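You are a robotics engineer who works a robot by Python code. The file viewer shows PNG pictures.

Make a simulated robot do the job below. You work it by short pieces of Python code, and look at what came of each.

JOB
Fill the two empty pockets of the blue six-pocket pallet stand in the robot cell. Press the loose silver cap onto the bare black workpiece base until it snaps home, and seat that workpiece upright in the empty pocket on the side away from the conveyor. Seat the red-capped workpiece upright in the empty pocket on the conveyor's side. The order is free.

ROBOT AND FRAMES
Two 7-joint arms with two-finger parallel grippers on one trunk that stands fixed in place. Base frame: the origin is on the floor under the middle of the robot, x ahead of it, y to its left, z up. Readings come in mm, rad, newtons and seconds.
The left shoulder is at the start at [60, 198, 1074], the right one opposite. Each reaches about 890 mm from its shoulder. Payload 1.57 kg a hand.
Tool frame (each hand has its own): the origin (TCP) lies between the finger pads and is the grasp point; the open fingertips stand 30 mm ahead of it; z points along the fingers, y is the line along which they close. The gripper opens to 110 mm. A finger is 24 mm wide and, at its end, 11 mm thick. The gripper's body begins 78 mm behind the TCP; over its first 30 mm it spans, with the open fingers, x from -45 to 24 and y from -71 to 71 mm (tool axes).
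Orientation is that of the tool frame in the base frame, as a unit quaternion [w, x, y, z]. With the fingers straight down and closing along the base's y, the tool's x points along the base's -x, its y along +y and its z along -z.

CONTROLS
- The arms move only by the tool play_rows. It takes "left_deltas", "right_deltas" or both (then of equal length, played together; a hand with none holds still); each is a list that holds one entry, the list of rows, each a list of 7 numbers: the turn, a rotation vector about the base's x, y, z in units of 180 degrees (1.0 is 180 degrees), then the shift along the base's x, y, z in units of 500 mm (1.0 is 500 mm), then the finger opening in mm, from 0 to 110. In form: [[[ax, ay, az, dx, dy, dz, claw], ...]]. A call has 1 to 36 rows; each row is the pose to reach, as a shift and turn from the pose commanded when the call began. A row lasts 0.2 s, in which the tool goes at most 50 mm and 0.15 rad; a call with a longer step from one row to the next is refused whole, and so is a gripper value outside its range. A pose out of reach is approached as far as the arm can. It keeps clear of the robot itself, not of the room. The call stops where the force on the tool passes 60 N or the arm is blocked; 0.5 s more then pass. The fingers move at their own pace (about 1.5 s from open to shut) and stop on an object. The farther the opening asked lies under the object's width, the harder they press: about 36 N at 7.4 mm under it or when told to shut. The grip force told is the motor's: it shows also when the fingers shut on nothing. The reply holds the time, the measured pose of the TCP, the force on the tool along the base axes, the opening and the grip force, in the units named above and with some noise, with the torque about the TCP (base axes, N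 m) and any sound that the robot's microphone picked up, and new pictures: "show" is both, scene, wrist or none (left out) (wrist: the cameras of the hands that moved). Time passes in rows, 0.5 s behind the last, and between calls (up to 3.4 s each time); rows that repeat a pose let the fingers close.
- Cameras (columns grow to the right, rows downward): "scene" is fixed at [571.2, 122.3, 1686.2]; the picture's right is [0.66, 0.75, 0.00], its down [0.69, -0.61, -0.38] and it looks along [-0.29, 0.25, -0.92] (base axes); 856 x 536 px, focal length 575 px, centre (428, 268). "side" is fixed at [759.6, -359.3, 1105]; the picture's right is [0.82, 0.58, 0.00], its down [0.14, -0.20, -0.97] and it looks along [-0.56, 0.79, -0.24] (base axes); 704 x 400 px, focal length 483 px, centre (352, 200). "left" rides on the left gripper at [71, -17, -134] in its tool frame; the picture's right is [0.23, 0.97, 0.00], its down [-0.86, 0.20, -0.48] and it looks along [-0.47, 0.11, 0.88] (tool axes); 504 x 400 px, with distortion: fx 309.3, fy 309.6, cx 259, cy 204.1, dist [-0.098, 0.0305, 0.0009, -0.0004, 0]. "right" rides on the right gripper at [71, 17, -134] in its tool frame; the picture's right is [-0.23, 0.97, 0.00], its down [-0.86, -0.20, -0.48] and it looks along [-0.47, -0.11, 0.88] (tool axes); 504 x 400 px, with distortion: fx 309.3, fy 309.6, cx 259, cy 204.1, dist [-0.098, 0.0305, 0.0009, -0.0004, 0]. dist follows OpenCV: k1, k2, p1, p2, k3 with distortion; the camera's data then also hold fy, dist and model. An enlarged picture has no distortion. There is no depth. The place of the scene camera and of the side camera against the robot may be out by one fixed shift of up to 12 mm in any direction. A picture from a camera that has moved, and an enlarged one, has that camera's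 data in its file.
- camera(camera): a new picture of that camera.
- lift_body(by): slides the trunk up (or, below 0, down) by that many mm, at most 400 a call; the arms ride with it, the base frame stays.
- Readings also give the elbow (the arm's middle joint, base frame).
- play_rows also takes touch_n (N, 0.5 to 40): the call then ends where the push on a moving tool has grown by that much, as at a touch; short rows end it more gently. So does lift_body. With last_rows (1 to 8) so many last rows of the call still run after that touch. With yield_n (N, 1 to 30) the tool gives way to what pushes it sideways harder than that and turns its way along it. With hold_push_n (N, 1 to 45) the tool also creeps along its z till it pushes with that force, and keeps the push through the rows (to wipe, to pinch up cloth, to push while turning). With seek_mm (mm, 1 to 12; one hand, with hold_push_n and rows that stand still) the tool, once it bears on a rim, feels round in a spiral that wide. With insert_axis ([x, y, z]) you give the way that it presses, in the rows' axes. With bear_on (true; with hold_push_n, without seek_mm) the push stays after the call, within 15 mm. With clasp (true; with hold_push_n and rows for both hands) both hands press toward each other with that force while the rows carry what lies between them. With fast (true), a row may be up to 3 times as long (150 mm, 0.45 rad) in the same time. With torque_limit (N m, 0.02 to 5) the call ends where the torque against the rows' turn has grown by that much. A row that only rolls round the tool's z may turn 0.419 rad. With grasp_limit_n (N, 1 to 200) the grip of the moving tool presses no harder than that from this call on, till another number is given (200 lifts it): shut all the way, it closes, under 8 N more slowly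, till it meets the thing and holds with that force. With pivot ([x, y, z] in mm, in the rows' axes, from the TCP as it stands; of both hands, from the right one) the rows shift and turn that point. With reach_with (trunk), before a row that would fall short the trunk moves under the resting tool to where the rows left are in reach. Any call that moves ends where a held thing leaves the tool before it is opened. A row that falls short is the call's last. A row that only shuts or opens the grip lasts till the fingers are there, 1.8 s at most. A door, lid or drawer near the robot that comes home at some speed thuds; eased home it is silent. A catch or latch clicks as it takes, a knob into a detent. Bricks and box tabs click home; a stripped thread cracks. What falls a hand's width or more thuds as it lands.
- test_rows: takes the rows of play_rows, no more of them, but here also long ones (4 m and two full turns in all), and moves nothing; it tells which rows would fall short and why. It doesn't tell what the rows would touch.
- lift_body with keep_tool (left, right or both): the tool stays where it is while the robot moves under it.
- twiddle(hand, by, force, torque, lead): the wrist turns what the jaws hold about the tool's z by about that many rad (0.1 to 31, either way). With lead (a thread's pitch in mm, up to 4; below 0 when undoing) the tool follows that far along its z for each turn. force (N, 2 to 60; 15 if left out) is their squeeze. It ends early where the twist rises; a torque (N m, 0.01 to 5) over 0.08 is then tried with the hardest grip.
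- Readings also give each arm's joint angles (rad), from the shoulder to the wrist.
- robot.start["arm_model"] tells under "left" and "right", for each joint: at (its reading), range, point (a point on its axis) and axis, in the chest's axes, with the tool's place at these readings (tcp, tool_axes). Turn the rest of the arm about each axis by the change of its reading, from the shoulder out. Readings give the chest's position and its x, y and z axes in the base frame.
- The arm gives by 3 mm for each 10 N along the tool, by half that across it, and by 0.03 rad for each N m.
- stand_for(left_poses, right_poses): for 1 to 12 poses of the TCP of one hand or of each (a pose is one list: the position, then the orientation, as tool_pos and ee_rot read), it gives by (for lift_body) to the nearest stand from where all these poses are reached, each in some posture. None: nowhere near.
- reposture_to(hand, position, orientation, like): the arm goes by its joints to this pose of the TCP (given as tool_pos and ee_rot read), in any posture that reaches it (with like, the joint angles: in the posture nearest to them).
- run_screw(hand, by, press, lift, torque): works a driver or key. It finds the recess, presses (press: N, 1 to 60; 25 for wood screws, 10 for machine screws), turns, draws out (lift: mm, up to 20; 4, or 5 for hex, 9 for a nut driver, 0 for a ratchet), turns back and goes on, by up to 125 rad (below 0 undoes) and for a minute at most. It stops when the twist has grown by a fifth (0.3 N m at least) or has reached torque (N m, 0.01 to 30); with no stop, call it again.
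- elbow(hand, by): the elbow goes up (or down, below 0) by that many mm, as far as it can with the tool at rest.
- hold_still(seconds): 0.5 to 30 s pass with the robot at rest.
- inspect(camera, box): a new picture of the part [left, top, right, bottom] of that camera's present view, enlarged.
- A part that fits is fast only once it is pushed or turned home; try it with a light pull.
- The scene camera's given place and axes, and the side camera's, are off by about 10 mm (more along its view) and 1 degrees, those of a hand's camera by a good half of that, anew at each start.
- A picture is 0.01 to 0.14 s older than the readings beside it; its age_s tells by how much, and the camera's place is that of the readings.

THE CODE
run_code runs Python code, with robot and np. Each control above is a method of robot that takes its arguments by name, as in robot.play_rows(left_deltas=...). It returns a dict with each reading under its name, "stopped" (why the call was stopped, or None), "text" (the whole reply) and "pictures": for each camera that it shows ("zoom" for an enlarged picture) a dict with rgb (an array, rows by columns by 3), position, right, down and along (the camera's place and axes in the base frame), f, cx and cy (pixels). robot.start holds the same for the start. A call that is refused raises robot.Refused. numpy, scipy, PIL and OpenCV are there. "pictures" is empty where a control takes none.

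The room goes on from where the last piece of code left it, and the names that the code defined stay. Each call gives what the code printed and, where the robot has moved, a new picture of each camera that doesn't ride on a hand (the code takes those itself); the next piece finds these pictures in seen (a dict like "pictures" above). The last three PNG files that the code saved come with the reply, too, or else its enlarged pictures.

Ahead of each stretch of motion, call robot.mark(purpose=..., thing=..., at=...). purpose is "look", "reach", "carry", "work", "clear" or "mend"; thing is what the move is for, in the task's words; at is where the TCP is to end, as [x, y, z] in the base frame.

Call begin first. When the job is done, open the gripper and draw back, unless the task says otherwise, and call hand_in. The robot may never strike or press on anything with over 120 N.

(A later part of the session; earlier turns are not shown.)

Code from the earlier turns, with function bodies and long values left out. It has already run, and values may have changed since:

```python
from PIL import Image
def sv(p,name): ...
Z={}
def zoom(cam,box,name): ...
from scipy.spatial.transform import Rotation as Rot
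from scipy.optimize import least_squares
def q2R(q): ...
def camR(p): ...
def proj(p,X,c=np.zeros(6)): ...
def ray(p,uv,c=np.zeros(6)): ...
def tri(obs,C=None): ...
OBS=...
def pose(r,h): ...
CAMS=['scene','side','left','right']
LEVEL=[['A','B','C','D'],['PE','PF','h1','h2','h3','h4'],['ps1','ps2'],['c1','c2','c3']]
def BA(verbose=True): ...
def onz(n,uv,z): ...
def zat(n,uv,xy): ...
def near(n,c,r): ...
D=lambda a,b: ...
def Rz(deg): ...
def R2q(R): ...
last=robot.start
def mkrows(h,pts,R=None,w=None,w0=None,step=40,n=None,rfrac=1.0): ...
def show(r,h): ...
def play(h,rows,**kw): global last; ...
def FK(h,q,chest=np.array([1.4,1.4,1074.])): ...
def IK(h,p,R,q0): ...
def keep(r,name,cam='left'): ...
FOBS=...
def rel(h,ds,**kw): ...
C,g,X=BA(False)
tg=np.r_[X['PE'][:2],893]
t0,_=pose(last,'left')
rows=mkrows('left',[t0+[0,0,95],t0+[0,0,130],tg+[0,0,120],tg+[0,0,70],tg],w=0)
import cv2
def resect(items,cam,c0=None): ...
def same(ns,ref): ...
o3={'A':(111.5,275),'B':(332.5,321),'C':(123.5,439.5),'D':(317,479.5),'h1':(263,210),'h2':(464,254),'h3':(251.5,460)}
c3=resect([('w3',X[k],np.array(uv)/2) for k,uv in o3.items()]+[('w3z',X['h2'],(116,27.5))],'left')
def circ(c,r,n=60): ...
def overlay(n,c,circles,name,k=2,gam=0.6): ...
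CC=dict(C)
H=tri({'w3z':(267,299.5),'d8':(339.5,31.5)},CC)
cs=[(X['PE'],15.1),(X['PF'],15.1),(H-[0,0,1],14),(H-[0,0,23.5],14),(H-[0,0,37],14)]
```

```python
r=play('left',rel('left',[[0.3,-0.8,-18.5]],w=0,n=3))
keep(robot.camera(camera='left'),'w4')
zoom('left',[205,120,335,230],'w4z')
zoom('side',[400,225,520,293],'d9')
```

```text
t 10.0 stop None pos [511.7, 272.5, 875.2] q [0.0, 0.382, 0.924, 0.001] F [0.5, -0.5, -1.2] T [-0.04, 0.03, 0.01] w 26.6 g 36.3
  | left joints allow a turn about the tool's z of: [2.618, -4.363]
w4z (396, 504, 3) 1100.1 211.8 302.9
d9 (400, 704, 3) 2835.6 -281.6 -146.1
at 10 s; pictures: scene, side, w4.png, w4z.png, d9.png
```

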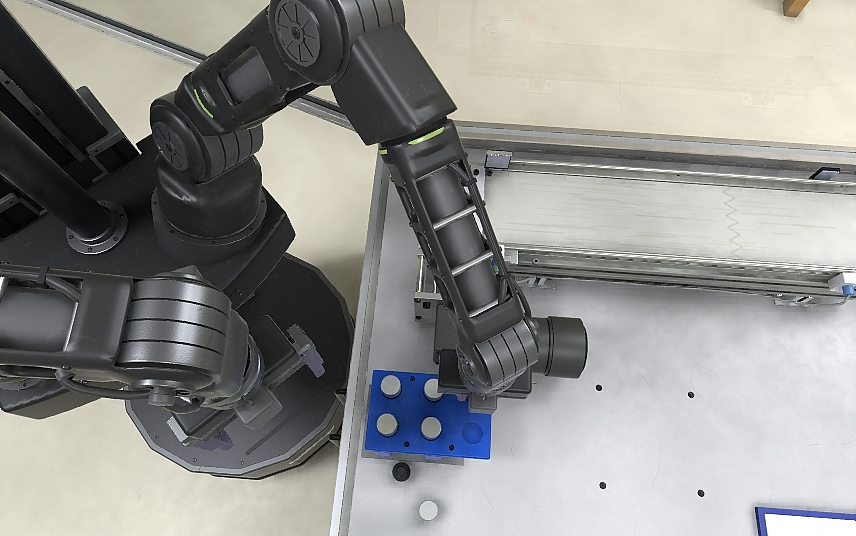

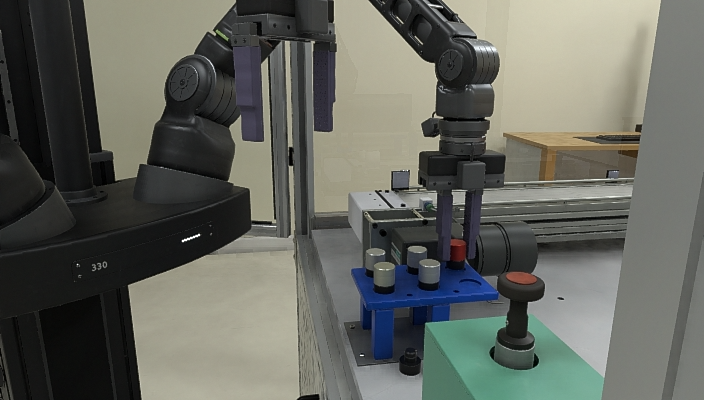

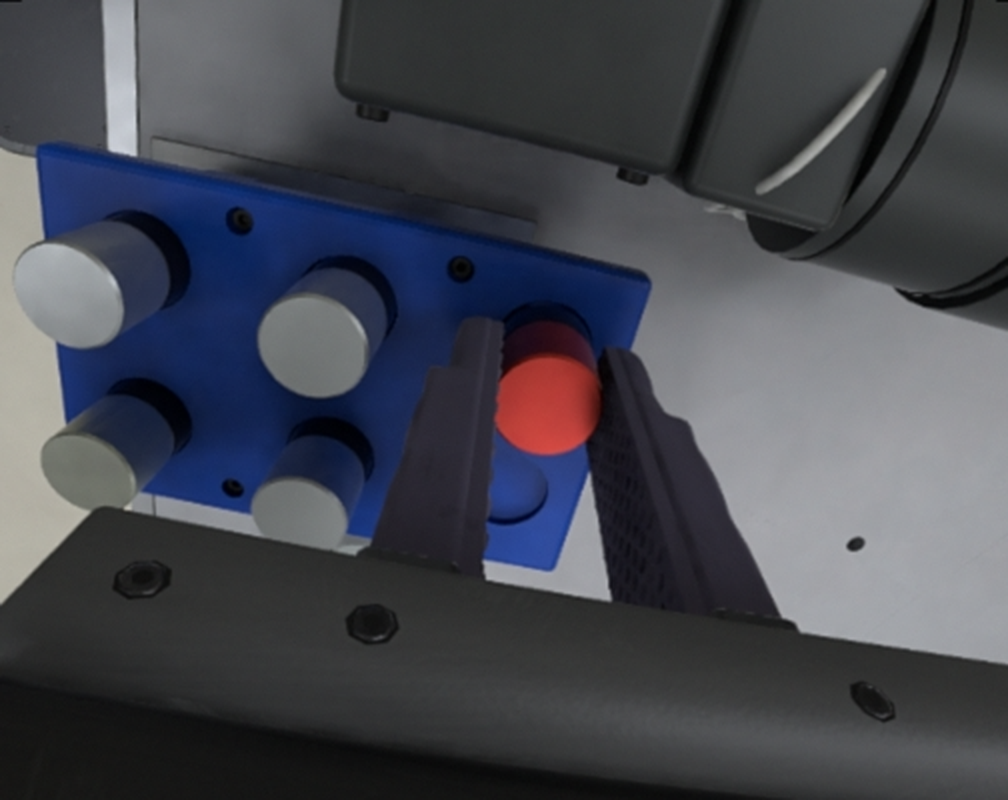

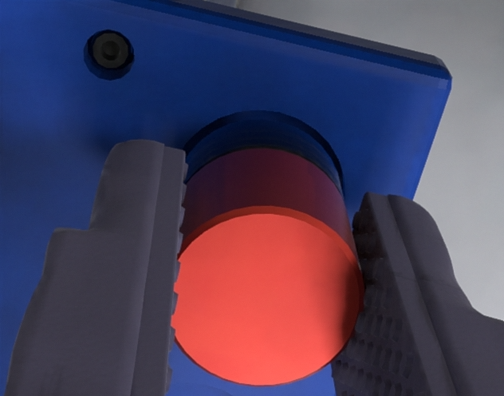

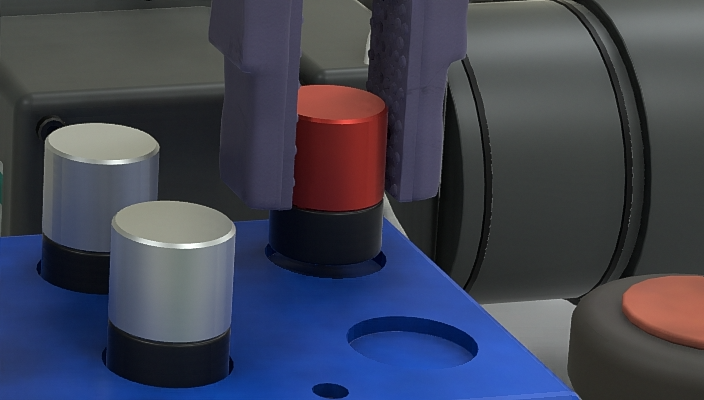

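```python
def lin(d,n,w): return [[[0,0,0]+[float(x) for x in np.array(d)*(i+1)/n/500]+[w] for i in range(n)]]
r=play('left',lin([0,0,-9],6,0),touch_n=3)
zoom('left',[205,120,335,230],'w5z')
zoom('side',[400,225,520,293],'d10')
```

```text
t 11.9 stop stopped in row 6 (left hand): the force on the tool changed by as much as was asked; the commanded pose now lies on the row's line, as far along as the tool got pos [512.9, 273.9, 868.5] q [0.0, 0.382, 0.924, 0.001] F [-0.5, -0.1, 1.4] T [0.0, 0.06, 0.02] w 26.6 g 36.0
  | left joints allow a turn about the tool's z of: [2.618, -4.363]
  | stopped in row 6 (left hand): the force on the tool changed by as much as was asked; the commanded pose now lies on the row's line, as far along as the tool got
w5z (396, 504, 3) 1100.1 211.8 302.9
d10 (400, 704, 3) 2835.6 -281.6 -146.1
at 12 s; pictures: scene, side, w5z.png, d10.png
```

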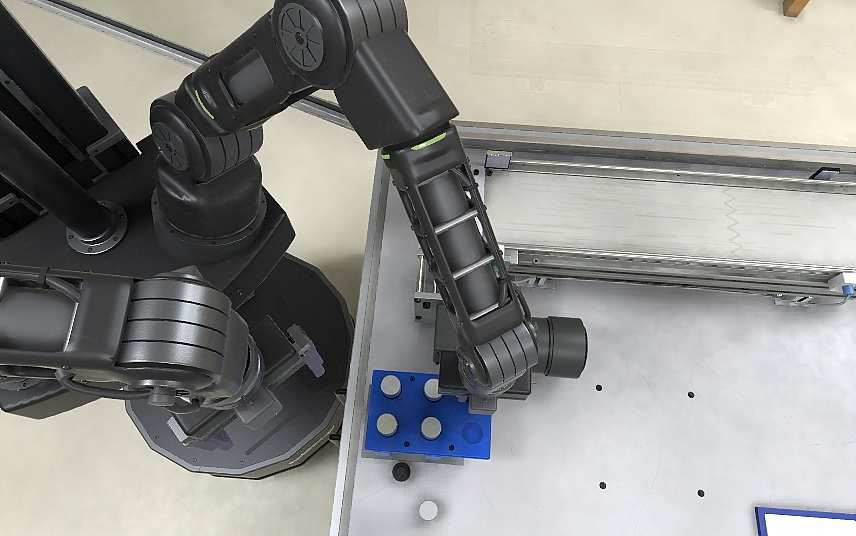

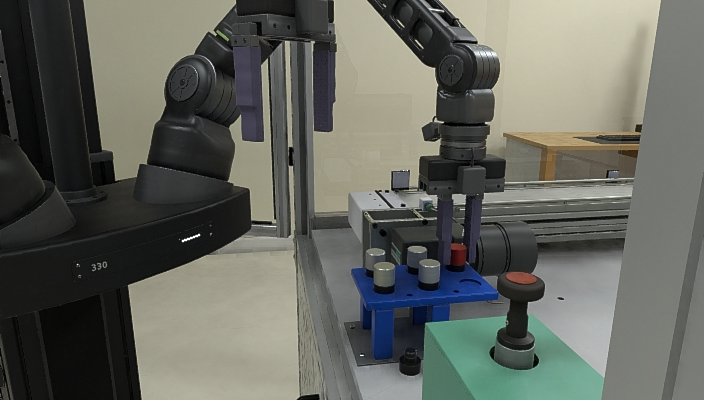

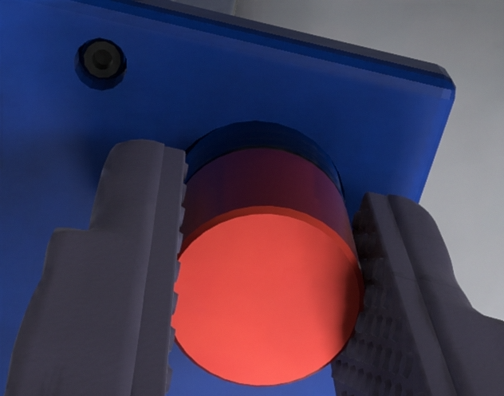

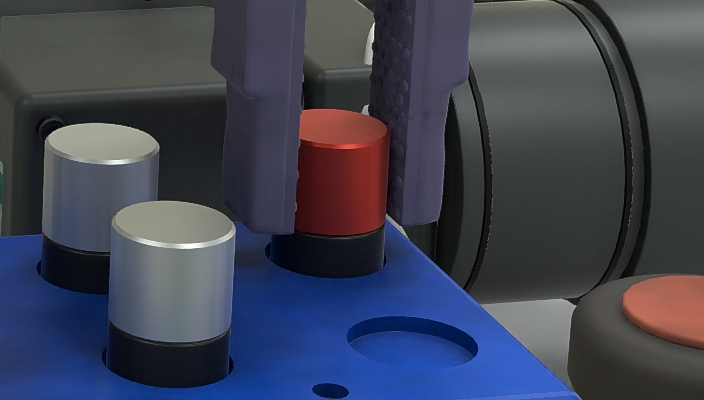

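```python
zt=zat('d10',(337,127),X['PE']);print('red top',zt,'others',X['B'][2]);assert abs(zt[2]-X['B'][2])<1.2
robot.mark(purpose='clear',thing='red-capped workpiece',at=[512,273,915])
rows=[[[0,0,0,0,0,0,44]]+rel('left',[[0,0,47]],w=44,n=3)[0]]
r=play('left',rows)
t0,_=pose(last,'left'); tg=np.r_[X['cap'][:2],815]
rl=mkrows('left',[t0+[15,-35,25],tg+[0,0,150],tg+[0,0,90],tg],w=50,w0=44)
print((np.array(rl[0])[:,3:6]*500+t0).round())
rr=rel('right',[[-25,-110,0]],w=110,n=len(rl[0]))
tr=robot.test_rows(left_deltas=rl,right_deltas=rr)['text'];print(tr);assert tr.startswith('every')
robot.mark(purpose='reach',thing='loose silver cap',at=[float(tg[0]),float(tg[1]),777])
last=robot.play_rows(left_deltas=rl,right_deltas=rr);show(last,'left');show(last,'right')
S6=pose(last,'left')+(last['left_gripper_width'],)
keep(robot.camera(camera='left'),'w6')
zoom('left',[205,120,335,230],'w6z')
```

```text
red top [511.66477471 273.50143328 862.9516949 ] others 861.8746181539956
t 13.6 stop None pos [511.8, 273.7, 915.2] q [0.0, 0.382, 0.924, 0.0] F [0.3, -0.5, 0.3] T [0.04, 0.04, 0.01] w 43.5 g 0.1
  | left joints allow a turn about the tool's z of: [2.618, -4.363]
[[514. 268. 919.]
 [522. 251. 927.]
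 [534. 225. 934.]
 [550. 193. 938.]
 [567. 159. 931.]
 [580. 133. 906.]
 [585. 123. 872.]
 [586. 121. 842.]
 [586. 121. 822.]
 [586. 121. 815.]]
every row is in reach
t 16.6 stop None pos [586.9, 120.1, 814.6] q [0.0, 0.382, 0.924, 0.002] F [0.1, 0.0, 1.4] T [0.0, 0.04, 0.04] w 49.6 g 0.0
  | left joints allow a turn about the tool's z of: [2.967, -4.014]
  | right joints allow a turn about the tool's z of: [2.269, -3.665]
t 16.6 stop None pos [361.3, -51.5, 1066.1] q [-0.001, -0.002, 1.0, -0.001] F [-0.5, 0.3, -0.2] T [-0.02, 0.01, 0.0] w 109.9 g 0.0
  | left joints allow a turn about the tool's z of: [2.967, -4.014]
  | right joints allow a turn about the tool's z of: [2.269, -3.665]
w6z (396, 504, 3) 1100.1 211.8 302.9
at 17 s; pictures: scene, side, w6.png, w6z.png
```

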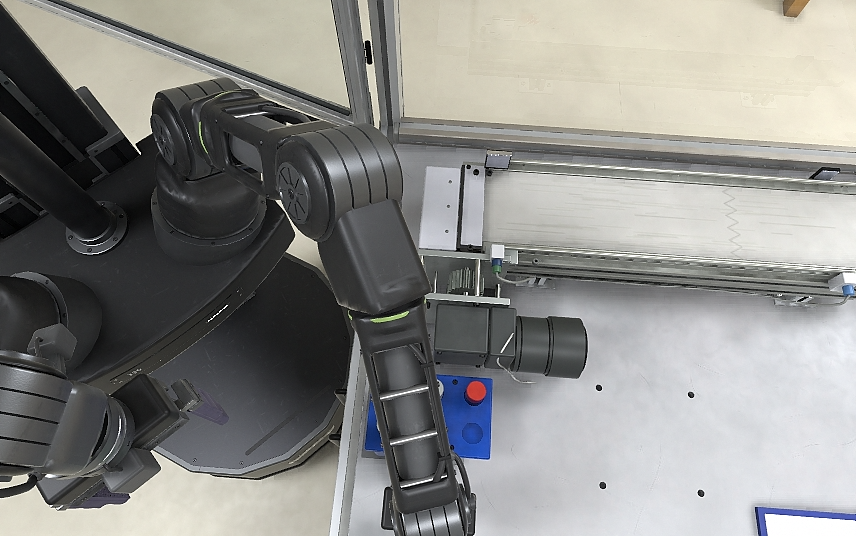

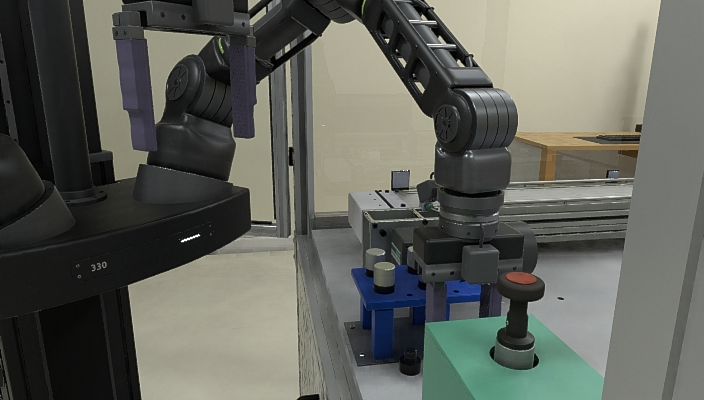

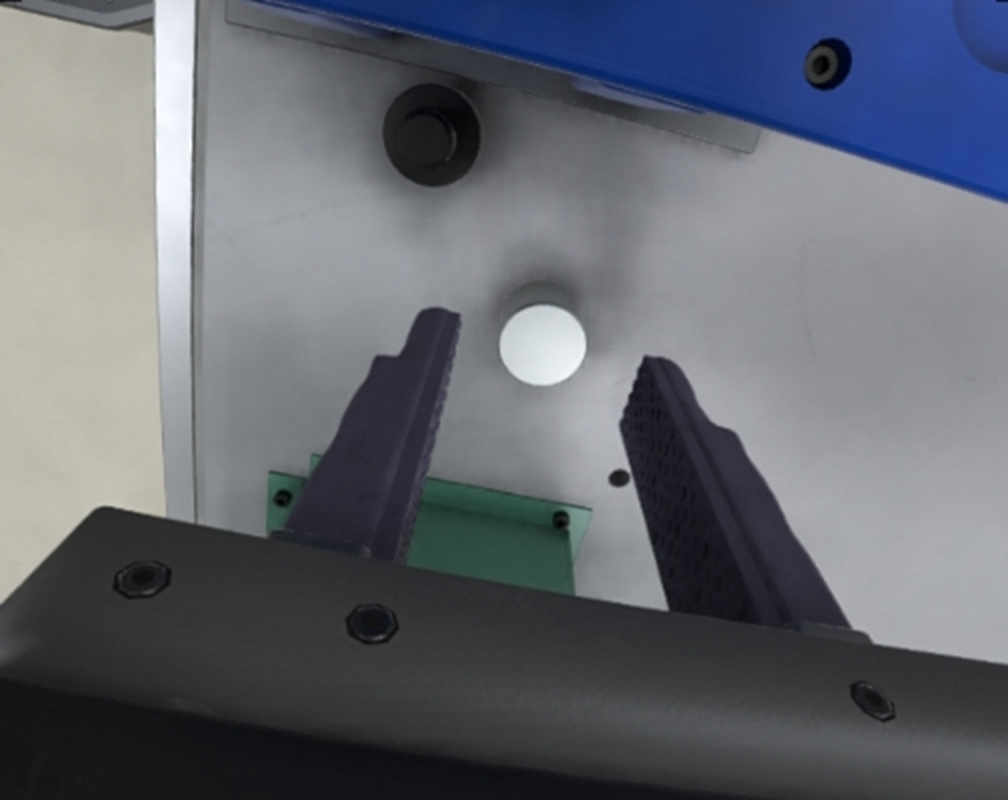

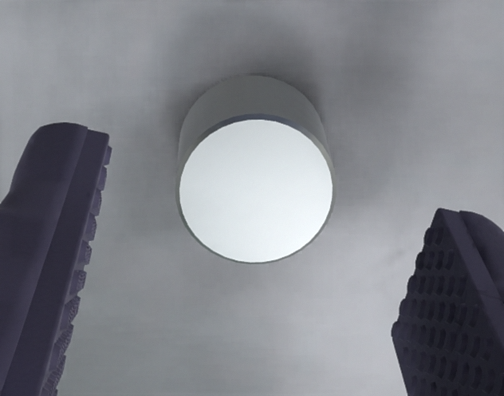

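```python
zoom('left',[170,25,270,105],'w6b');zoom('left',[330,0,470,110],'w6h');same(['w6z','w6b','w6h'],'w6')
overlay('w6b',C['left'],[],'o1',gam=0.5);overlay('w6h',C['left'],[],'o2',gam=0.7)
overlay('d2',C['side'],[],'o3',gam=0.5)
```

```text
w6b (396, 504, 3) 1418.3 438.0 854.3
w6h (396, 504, 3) 983.4 -224.0 698.9
at 17 s; pictures: o1.png, o2.png, o3.png
```

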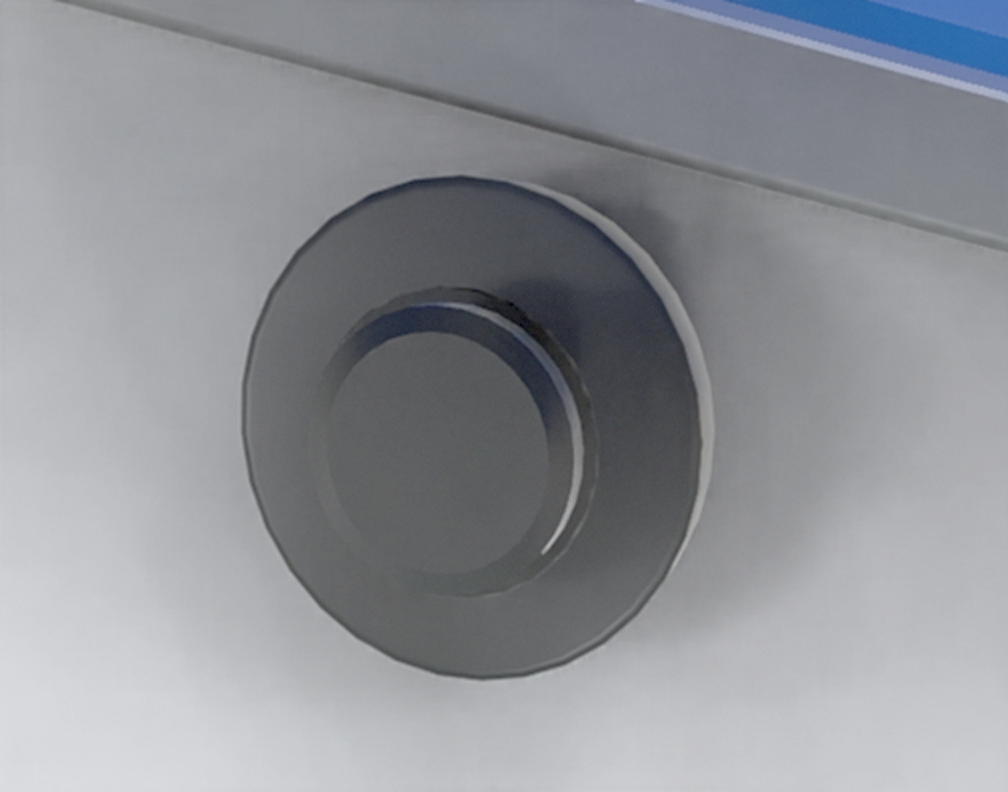

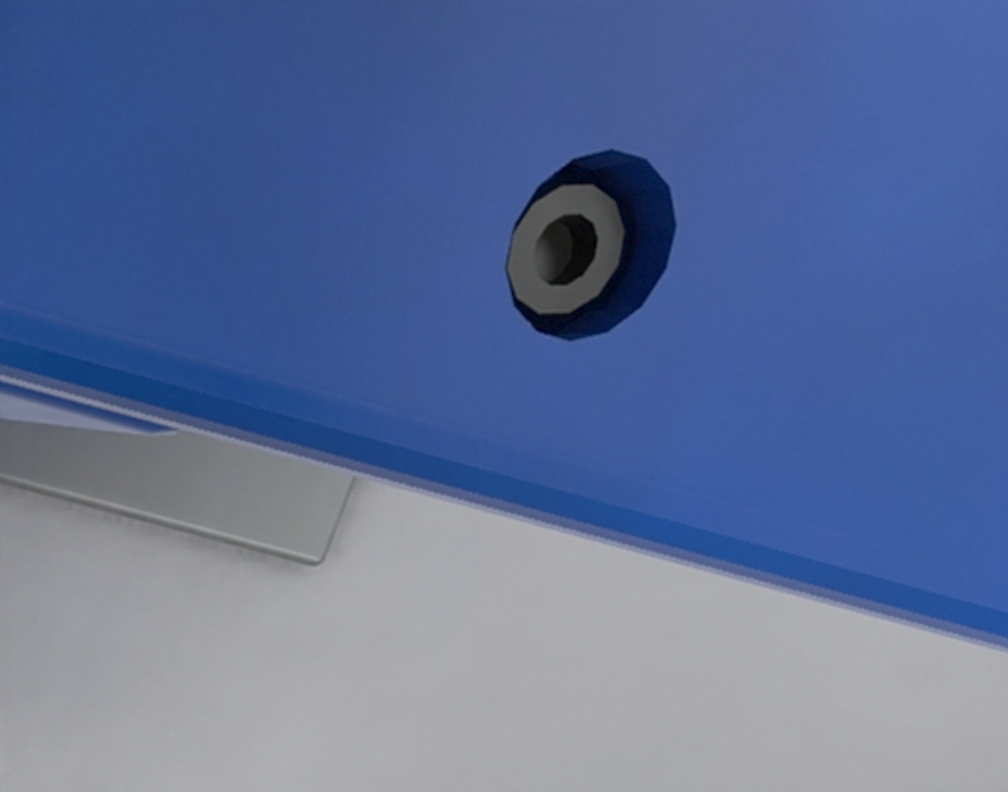

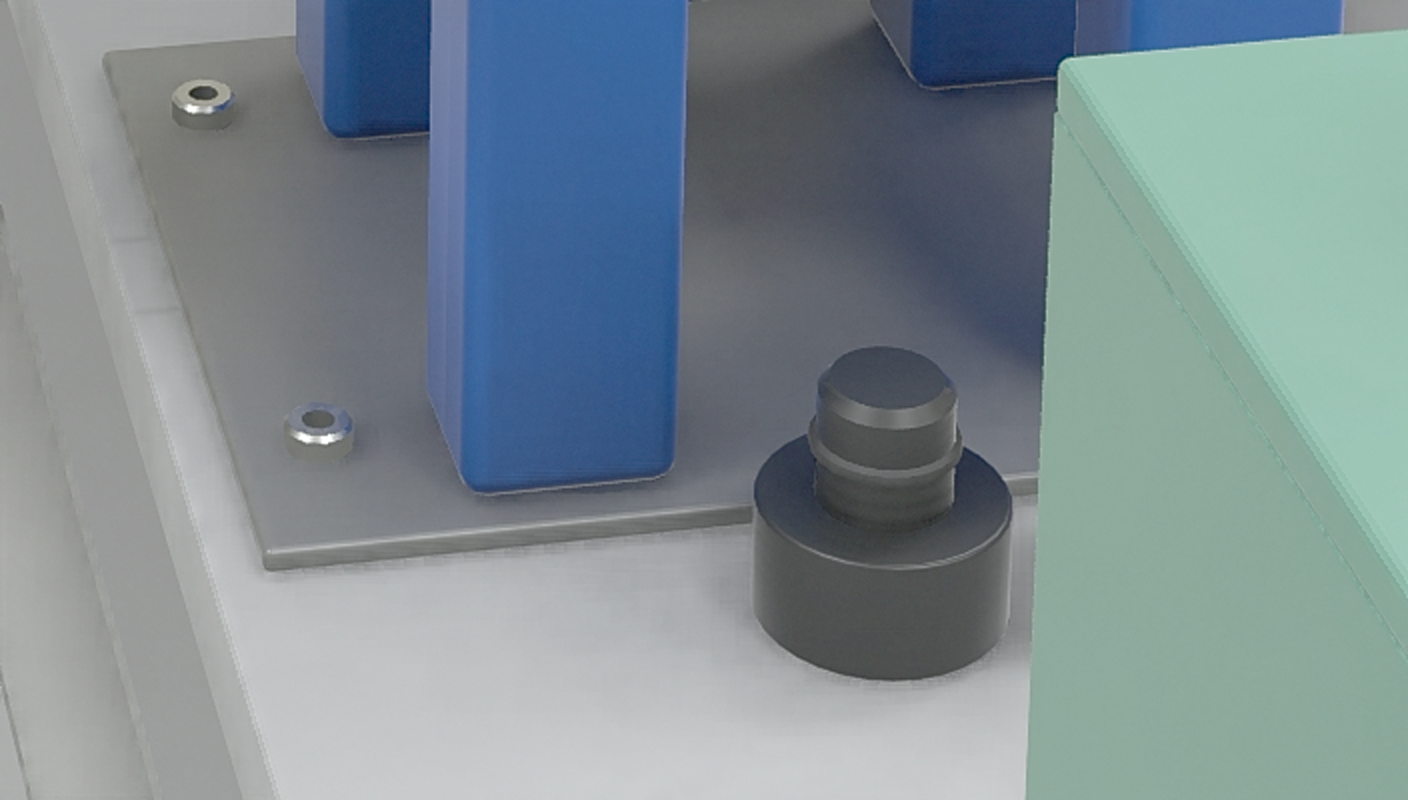

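```python
h=lambda a,b:(a/2,b/2)
for k,uv in o3.items(): OBS[k]['w3']=h(*uv)
OBS['h2']['w3z']=(116,27.5)
for k,uv in {'A':(68.5,294),'B':(313,344.5),'C':(88.5,471),'h1':(239.5,220.5),'h2':(460.5,269),'h3':(233,488)}.items(): OBS[k]['w4']=h(*uv)
OBS['base']['w6b']=(219,225);OBS['base']['d2']=(443.3,188.5);OBS['cap']['w6z']=(255.5,190);OBS['h4']['w6h']=(295.5,122.5)
OBS['pc2']={'w6h':(159,281),'s2':(679,120)};OBS['pc1']={'w6':h(226,24),'s2':(69.5,73),'d2':(133,276)}
OBS['th']={'w6':h(619.5,478),'r2':(383.5,195.5)};OBS['g1']={'w6':h(561,521),'r2':(337,214)};OBS['g2']={'w6':h(283,498),'r2':(160,147.5)}
def key(n):
    c=Z[n]['cam']
    if c!='left': return c
    import re
    m=re.match(r'w\d+',n); return m.group(0) if m else 'w0'
def BA2(show_pts=()):
    names=list(OBS); X0=np.array([X[k] if k in X else tri(OBS[k],C) for k in names])
    stops=sorted({key(n) for o in OBS.values() for n in o}-set(CAMS)); ns=len(stops)
    def unpack(x):
        c={c:x[6*i:6*i+6] for i,c in enumerate(CAMS)}
        for i,s in enumerate(stops): c[s]=c['left']+x[27+6*i:33+6*i]
        return c,x[24:27],dict(zip(names,x[27+6*ns:].reshape(-1,3)))
    def res(x,show=False):
        c,g,Y=unpack(x); r=[]
        for k in CAMS:
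            s=1 if k in('scene','side') else .55
            r+=list(c[k][:3]/(0.014*s))+list(c[k][3:]/(np.array([7,7,10])*s))
        for s in stops: r+=list((c[s]-c['left'])/np.array([.004,.004,.004,1,1,1]))
        r+=list((g-[12,55,30])/[1,2,1.5])
        for k in names:
            e={}
            for n,uv in OBS[k].items():
                p=Z[n]; d=proj(p,Y[k],c[key(n)])-uv; e[n]=d.round(1).tolist()
                r+=list(d/np.hypot(0.4,0.08*p['f']/np.linalg.norm(Y[k]-p['position'])))
            if show and k in show_pts: print(k,Y[k].round(1),e)
        for n,(t,R,w),sx,sy,uv in FOBS:
            p=Z[n]; P=t+R@np.array([sx*g[0],sy*(g[1]-55+w/2),g[2]]); d=proj(p,P,c[p['cam']])-uv
            r+=list(d/np.hypot(1,1.0*p['f']/np.linalg.norm(P-p['position'])))
        for L in LEVEL:
            z=np.array([Y[k][2] for k in L]); r+=list((z-z.mean())/0.1)
        return np.array(r)
    x0=np.r_[np.concatenate([C[k] for k in CAMS]),g,np.zeros(6*ns),X0.ravel()]
    s=least_squares(res,x0,loss='soft_l1',x_scale='jac',f_scale=2,max_nfev=12)
    c,gg,Y=unpack(s.x);res(s.x,True)
    for k in CAMS: print(k,np.degrees(c[k][:3]).round(2),c[k][3:].round(1))
    for k in stops: print(k,np.degrees(c[k][:3]-c['left'][:3]).round(2),(c[k]-c['left'])[3:].round(1))
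    print(gg,s.cost);return c,gg,Y
C,g,X=BA2(('cap','base','h4','h3','PF','PE','pc1','pc2','th','red','D'))
def camco(n,P,c):
    p=Z[n];R0=camR(p); R=R0@Rot.from_rotvec(c[:3]).as_matrix(); t=np.array(p['position'])+R0@c[3:]; return (P-t)@R
def wor(n,x,c):
    p=Z[n];R0=camR(p); R=R0@Rot.from_rotvec(c[:3]).as_matrix(); t=np.array(p['position'])+R0@c[3:]; return t+R@x
CC=dict(C);CC['left']=C['w3']
H=tri({'w3z':(267,299.5),'d8':(339.5,31.5)},CC);Hc=camco('w3',H,C['w3'])
print('held red top would now be at',wor('w6',Hc,C['w6']),'cap',X['cap'])
b=X['base'];print('base bottom',zat('d2',(440,339.5),near('d2',b,14)),'shoulder',zat('d2',(441,284),near('d2',b,14)))
```

```text
D [507.6 193.1 861.1] {'s1': [-0.3, -0.0], 'd1': [0.3, -0.2], 'w3': [-0.0, -0.0]}
PE [511.9 273.6 828. ] {'s1': [-0.1, -0.1], 'd1': [0.1, 0.3]}
PF [550.1 235.5 827.9] {'s1': [0.1, 0.1], 'd1': [-0.1, -0.1]}
h3 [500.  154.2 827.9] {'s1': [0.7, -0.1], 'd1': [-0.3, 0.1], 'r1': [-0.0, 0.7], 'l1': [-0.5, -0.0], 'w3': [0.0, -0.2], 'w4': [-0.3, -0.2]}
h4 [545.2 199.5 828. ] {'s1': [0.1, 0.1], 'd1': [0.1, -0.0], 'w6h': [-0.2, -0.2]}
base [519.1 125.1 769.1] {'d2': [-0.4, -0.1], 's2': [0.1, 0.1], 'w6b': [0.2, 0.0]}
cap [587.4 120.8 763.7] {'r1': [-0.0, -0.3], 's2': [-0.2, -0.0], 'w6z': [0.3, 0.2]}
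red [338.9 537.2 888.7] {'z3': [0.0, -0.5], 'z4': [0.1, 0.2], 'l2': [-0.6, -0.2], 'lf2': [0.1, 0.1], 'w1': [-0.0, 0.1]}
pc2 [574.2 204.6 742.1] {'w6h': [-0.1, 0.1], 's2': [0.1, -0.2]}
pc1 [461.8  91.3 744.1] {'w6': [-0.3, -0.3], 's2': [-0.0, 0.1], 'd2': [0.3, 0.1]}
th [660.1 113.8 740.4] {'w6': [-0.0, -0.1], 'r2': [-0.0, 0.1]}
scene [-0.4   0.28 -0.86] [-0.6  3.6  0.2]
side [-0.11  0.17 -0.16] [ 7.3  4.8 -8.3]
left [ 0.85 -0.27 -0.17] [-5.4 -0.2  6.3]
right [-0.22  0.02  0.09] [0.  1.5 4.4]
w0 [ 0.04 -0.19  0.04] [-0.3  0.1  0.5]
w1 [0.04 0.13 0.06] [ 0.4 -0.   0.3]
w2 [ 0.16  0.04 -0.06] [-0.7 -0.5  0.4]
w3 [0.08 0.09 0.04] [ 0.6 -0.1 -0.5]
w4 [ 0.16 -0.01 -0.06] [ 0.4 -0.4  0. ]
w6 [-0.03  0.04  0.  ] [ 0.4 -0.8 -0.7]
[11.45943783 55.88238101 29.1165955 ] 43.153822075556604
held red top would now be at [586.05130483 121.75687283 808.2135502 ] cap [587.40938867 120.75678563 763.73944714]
base bottom [526.04029073 112.9344946  741.70424376] shoulder [525.83840513 112.83079513 755.01952388]
at 17 s; pictures: none, as the robot has not moved
```

```python
rows=rel('left',[[0.9,-0.7,-40]],w=38,w0=50,n=4)
rows[0].append(rows[0][-1][:6]+[0])
robot.mark(purpose='reach',thing='loose silver cap',at=[587.5,120,775])
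r=play('left',rows)
keep(robot.camera(camera='left'),'w7')
zoom('left',[205,120,335,230],'w7z')
zoom('left',[150,20,260,110],'w7b')
```

```text
t 18.5 stop None pos [587.0, 121.1, 774.8] q [-0.003, 0.382, 0.924, 0.001] F [0.3, -0.2, 1.4] T [0.01, 0.03, 0.01] w 26.2 g 35.9
  | left joints allow a turn about the tool's z of: [2.967, -4.014]
w7z (396, 504, 3) 1100.1 211.8 302.9
w7b (396, 504, 3) 1253.8 480.5 780.1
at 19 s; pictures: scene, side, w7.png, w7z.png, w7b.png
```

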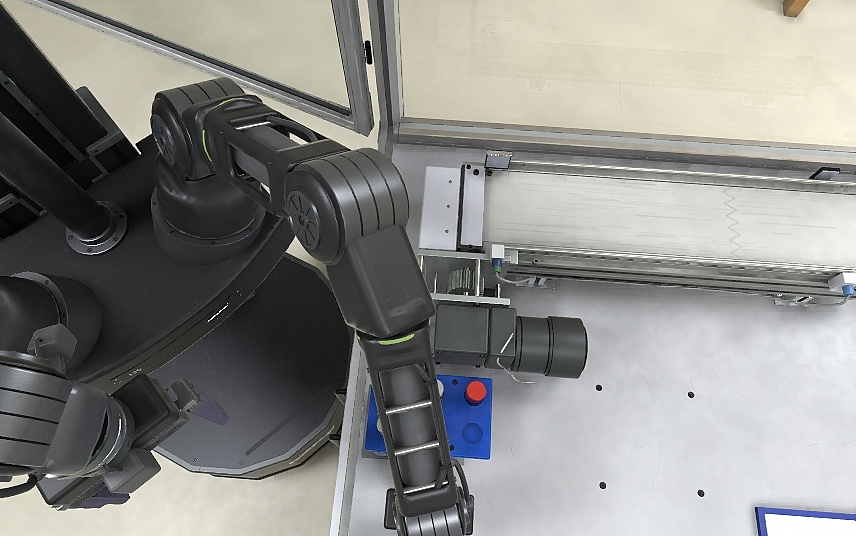

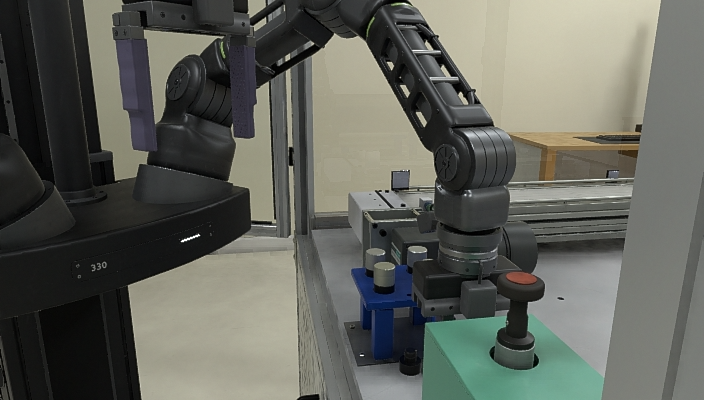

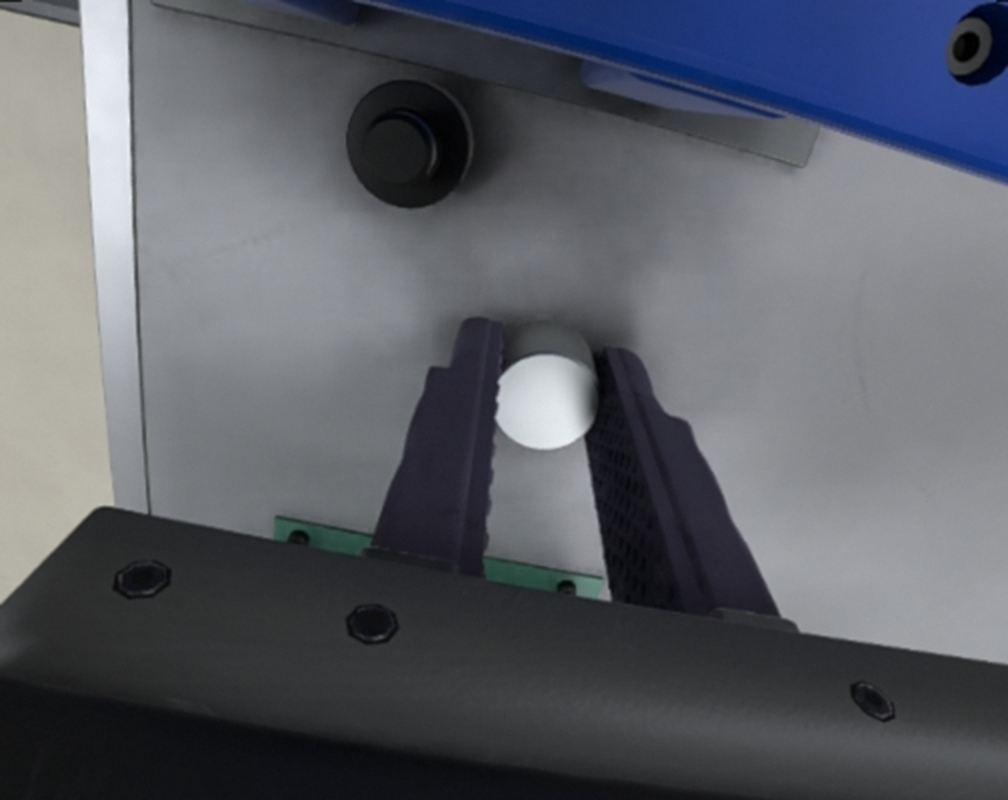

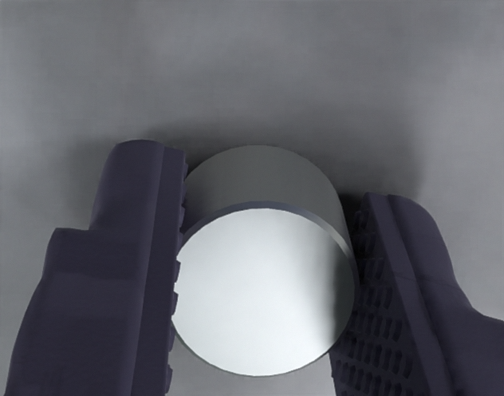

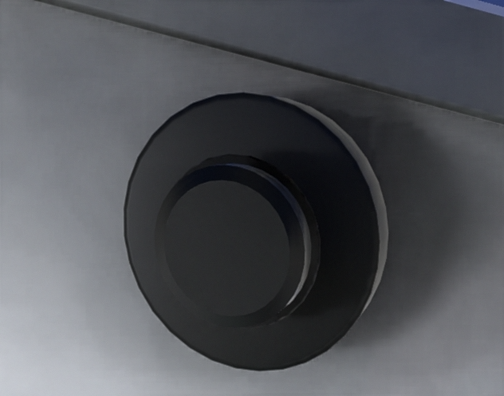

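```python
same(['w7z','w7b'],'w7')
def resect(items,c0):
    def f(c):
        r=list((c-c0)/np.array([.004,.004,.004,1.2,1.2,1.2]))
        for n,P,uv in items:
            p=Z[n]; r+=list((proj(p,P,c)-uv)/np.hypot(0.4,0.08*p['f']/np.linalg.norm(P-p['position'])))
        return r
    s=least_squares(f,c0,x_scale='jac'); print('resid',np.round(s.fun,1)); return s.x
c7=resect([('w7b',X['base'],(227,248)),('w7',X['pc2'],h(804,166)),('w7',X['pc1'],h(153,4)),('w7',X['g2'],h(297,539))],C['left'])
t,d=ray(Z['w7z'],(262,292),c7);K=t+d*(X['cap'][2]-t[2])/d[2];print('cap now',K,X['cap']);Kc=camco('w7',K,c7)
overlay('w7z',c7,[(K,13),(K-[0,0,22.7],14)],'o1')
dl=X['base']-K;dl[2]=32.5;print(dl)
assert np.linalg.norm(K-X['cap'])<2
t0,_=pose(last,'left')
rows=rel('left',[[0,0,45],[0,0,45],dl+[0,0,18],dl],w=0,n=8)
print((np.array(rows[0])[:,3:6]*500).round())
robot.mark(purpose='carry',thing='silver cap onto black workpiece base',at=[float(x) for x in t0+dl])
r=play('left',rows)
keep(robot.camera(camera='left'),'w8')
zoom('side',[335,318,455,386],'d11')
```

```text
resid [-15.3 -12.4   2.7   6.1  -4.9  -4.8   4.4   2.6   3.4 -18.4   7.8  10.
 -30.    1.1]
cap now [590.39297238 117.2403757  763.73944714] [587.40938867 120.75678563 763.73944714]
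[-71.2829988    7.87080533  32.5       ]
Traceback (most recent call last):
  File "code23", line 14, in <module>
    assert np.linalg.norm(K-X['cap'])<2
           ^^^^^^^^^^^^^^^^^^^^^^^^^^^^
AssertionError
at 19 s; pictures: o1.png
```

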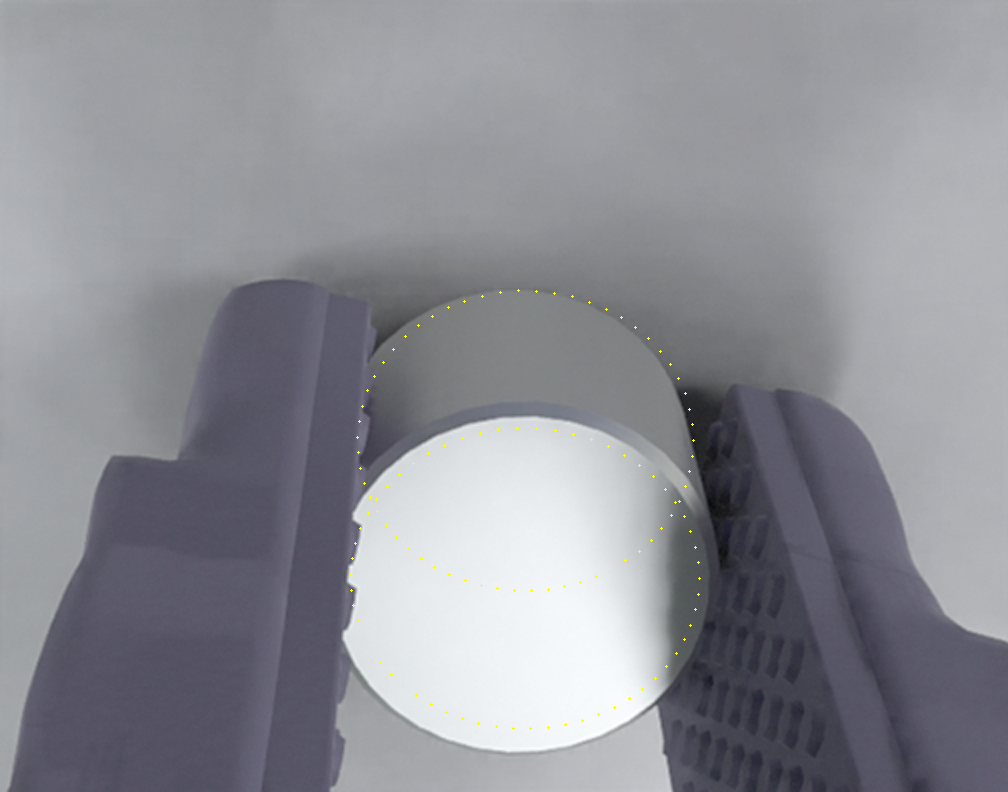

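```python
print(X['g1'],X['g2'])
del OBS['g2']
OBS['base']['w7b']=(227,248);OBS['pc2']['w7']=h(804,166);OBS['pc1']['w7']=h(153,4)
C,g,X=BA2(('cap','base','h4','h3','PF','pc1','pc2','th'))
c7=C['w7']
t,d=ray(Z['w7z'],(262,292),c7);K=t+d*(X['cap'][2]-t[2])/d[2];print('cap now',K,X['cap']);Kc=camco('w7',K,c7)
overlay('w7z',c7,[(K,13),(K-[0,0,22.7],14)],'o1')
```

```text
[662.5354511   85.46371951 746.1636447 ] [595.69423219  -3.26677396 745.39850337]
PF [550.1 235.4 828. ] {'s1': [0.1, 0.1], 'd1': [-0.1, -0.1]}
h3 [499.9 154.1 828. ] {'s1': [0.6, -0.1], 'd1': [-0.3, 0.1], 'r1': [-0.0, 0.7], 'l1': [-0.5, -0.0], 'w3': [0.1, -0.2], 'w4': [-0.2, -0.3]}
h4 [545.1 199.5 828. ] {'s1': [0.1, 0.1], 'd1': [0.1, -0.0], 'w6h': [-0.2, -0.2]}
base [519.1 125.  769.2] {'d2': [-0.4, -0.2], 's2': [-0.1, 0.5], 'w6b': [0.0, 0.3], 'w7b': [0.5, -0.5]}
cap [587.4 120.7 763.8] {'r1': [-0.0, -0.3], 's2': [-0.2, -0.0], 'w6z': [0.2, 0.1]}
pc2 [574.1 204.6 741.9] {'w6h': [-0.0, 0.0], 's2': [0.1, -0.3], 'w7': [-0.1, 0.4]}
pc1 [461.7  91.3 744.1] {'w6': [-0.0, -0.6], 's2': [0.1, -0.1], 'd2': [0.3, 0.2], 'w7': [-0.5, 0.4]}
th [660.2 113.7 740.2] {'w6': [-0.0, -0.1], 'r2': [-0.0, 0.1]}
scene [-0.39  0.28 -0.85] [-0.7  3.7  0.1]
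side [-0.11  0.18 -0.16] [ 7.2  4.7 -8.3]
left [ 0.83 -0.35 -0.2 ] [-5.1 -0.3  6.3]
right [-0.2   0.02  0.11] [-0.   1.6  4.4]
w0 [ 0.05 -0.13  0.07] [-0.5  0.1  0.5]
w1 [0.05 0.15 0.07] [ 0.4 -0.1  0.3]
w2 [ 0.17  0.05 -0.06] [-0.8 -0.6  0.4]
w3 [0.09 0.11 0.05] [ 0.5 -0.1 -0.4]
w4 [ 0.17 -0.   -0.05] [ 0.3 -0.4  0.1]
w6 [ 0.01  0.1  -0.03] [ 0.1 -0.6 -0.7]
w7 [-0.11 -0.19 -0.04] [ 1.2  0.  -0.2]
[11.45183943 55.87975813 29.11261725] 47.47759983953017
cap now [587.47846382 120.59047154 763.79373146] [587.35235127 120.70885168 763.79373146]
at 19 s; pictures: o1.png
```

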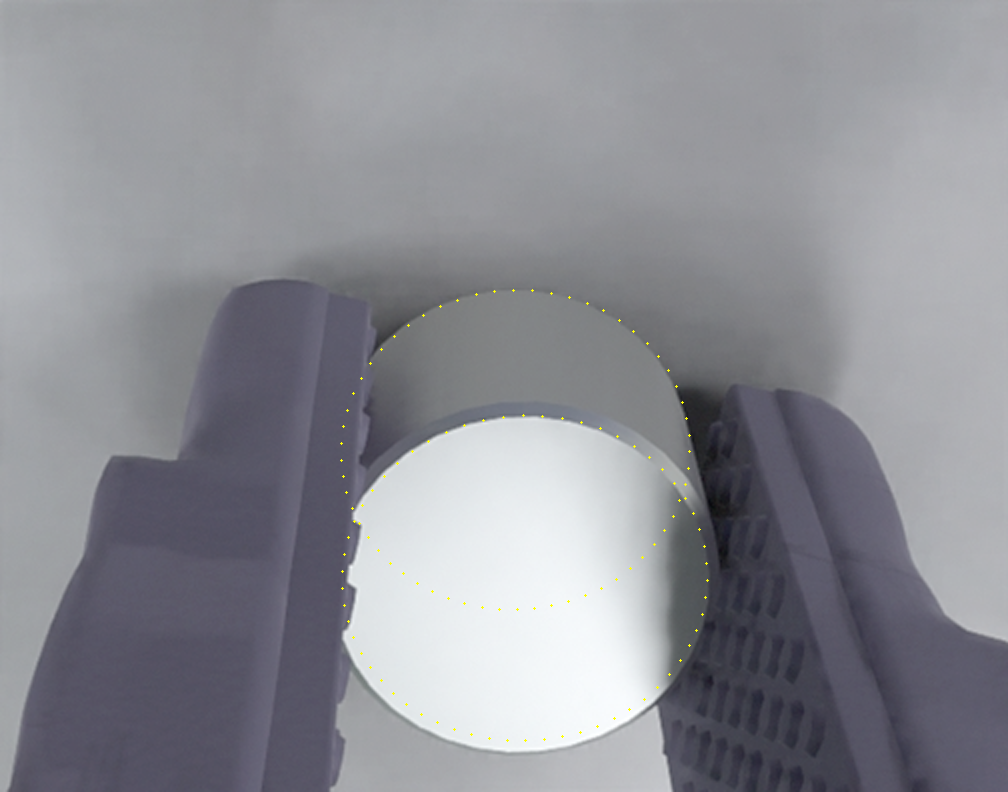

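```python
t,d=ray(Z['w7z'],(262.3,293.3),c7);K=t+d*(X['cap'][2]-t[2])/d[2];Kc=camco('w7',K,c7)
dl=X['base']-K;dl[2]=32.5;print(dl)
t0,_=pose(last,'left')
rows=rel('left',[[0,0,45],[0,0,45],dl+[0,0,18],dl],w=0,n=8)
print((np.array(rows[0])[:,3:6]*500).round())
robot.mark(purpose='carry',thing='silver cap onto black workpiece base',at=[float(x) for x in t0+dl])
r=play('left',rows)
keep(robot.camera(camera='left'),'w8')
zoom('side',[335,318,455,386],'d11')
```

```text
[-68.59202345   4.45658763  32.5       ]
[[ -0.   0.   5.]
 [ -0.   0.  17.]
 [ -4.   0.  33.]
 [-21.   1.  43.]
 [-40.   3.  44.]
 [-56.   4.  42.]
 [-67.   4.  37.]
 [-69.   4.  32.]]
t 20.2 stop stopped in row 7 (left hand): the held thing left the tool; the commanded pose is now the measured one pos [528.3, 124.3, 817.2] q [0.001, 0.382, 0.924, 0.002] F [0.0, 0.4, 0.6] T [0.03, 0.01, 0.03] w 0.2 g 28.1
  | left joints allow a turn about the tool's z of: [3.142, -4.189]
  | stopped in row 7 (left hand): the held thing left the tool; the commanded pose is now the measured one
d11 (400, 704, 3) 2835.6 99.7 -691.7
at 20 s; pictures: scene, side, w8.png, d11.png
```

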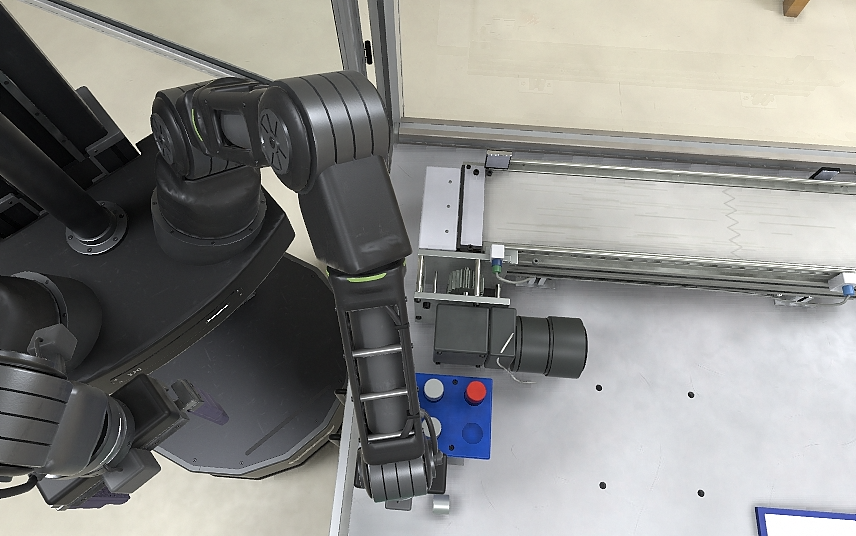

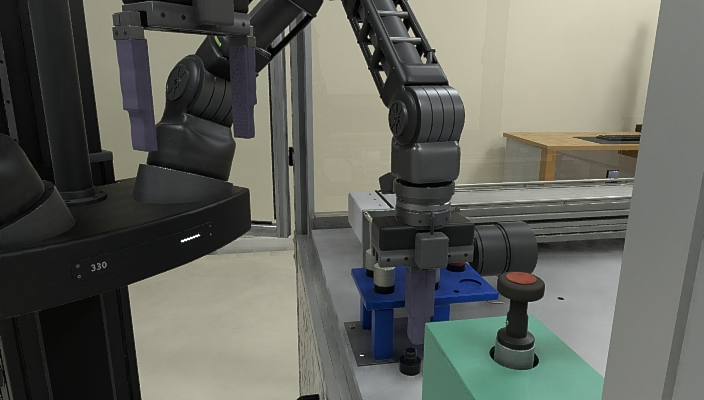

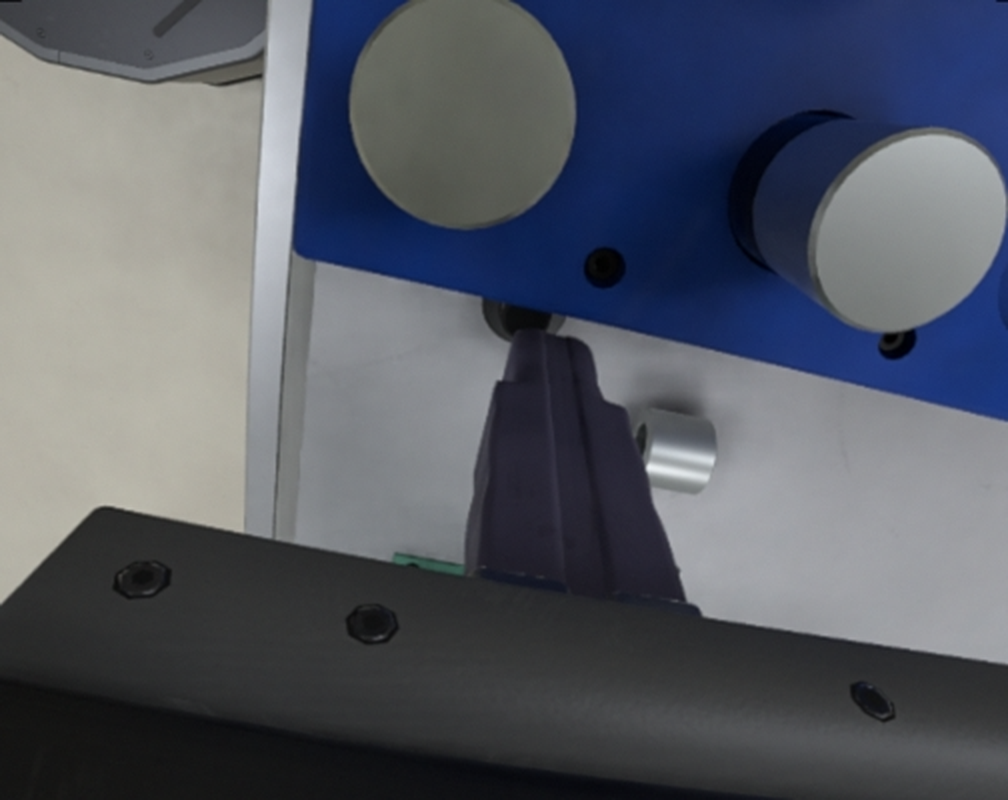

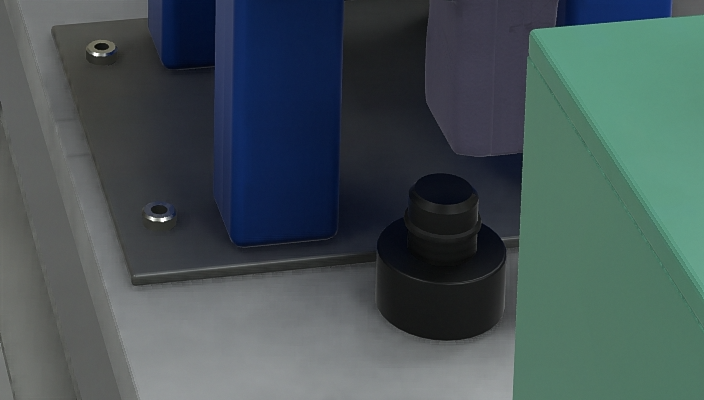

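```python
zoom('scene',[370,446,513,536],'s6')
zoom('left',[290,180,390,260],'w8c')
keep(robot.camera(camera='left'),'w8b')
print(last['text'])
```

```text
s6 (536, 856, 3) 3425.9 347.6 -1060.1
w8c (396, 504, 3) 1500.4 -147.7 119.2
time: 20.2
left_tool_pos: [528.3, 124.3, 817.2]
left_ee_rot: [0.001, 0.382, 0.924, 0.002]
left_wrist_force: [0.0, 0.4, 0.6]
left_wrist_torque: [0.03, 0.01, 0.03]
left_gripper_width: 0.2
left_grasp_force: 28.1
left_joint angles: [-0.086, 0.745, 0.068, 1.726, -0.565, 0.803, -0.222]
left_elbow: [292.3, 244.7, 1268.9]
right_tool_pos: [361.4, -51.5, 1066.1]
right_ee_rot: [-0.001, -0.001, 1.0, -0.001]
right_wrist_force: [-0.2, 0.5, 0.8]
right_wrist_torque: [0.01, 0.0, -0.02]
right_gripper_width: 109.9
right_grasp_force: 0.1
right_joint angles: [-0.775, 0.086, -0.148, 1.998, -0.281, 1.281, 0.737]
right_elbow: [106.9, -267.8, 1373.9]
left joints allow a turn about the tool's z of: [3.142, -4.189]
trunk travel left (down, up): [-522.0, 68.0]
chest position: [0.9, -0.7, 1074.0]
chest axes: [[1.0, 0.0, -0.0016], [0.0, 1.0, -0.0001], [0.0016, 0.0001, 1.0]]
stopped in row 7 (left hand): the held thing left the tool; the commanded pose is now the measured one
at 20 s; pictures: s6.png, w8c.png, w8b.png
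```

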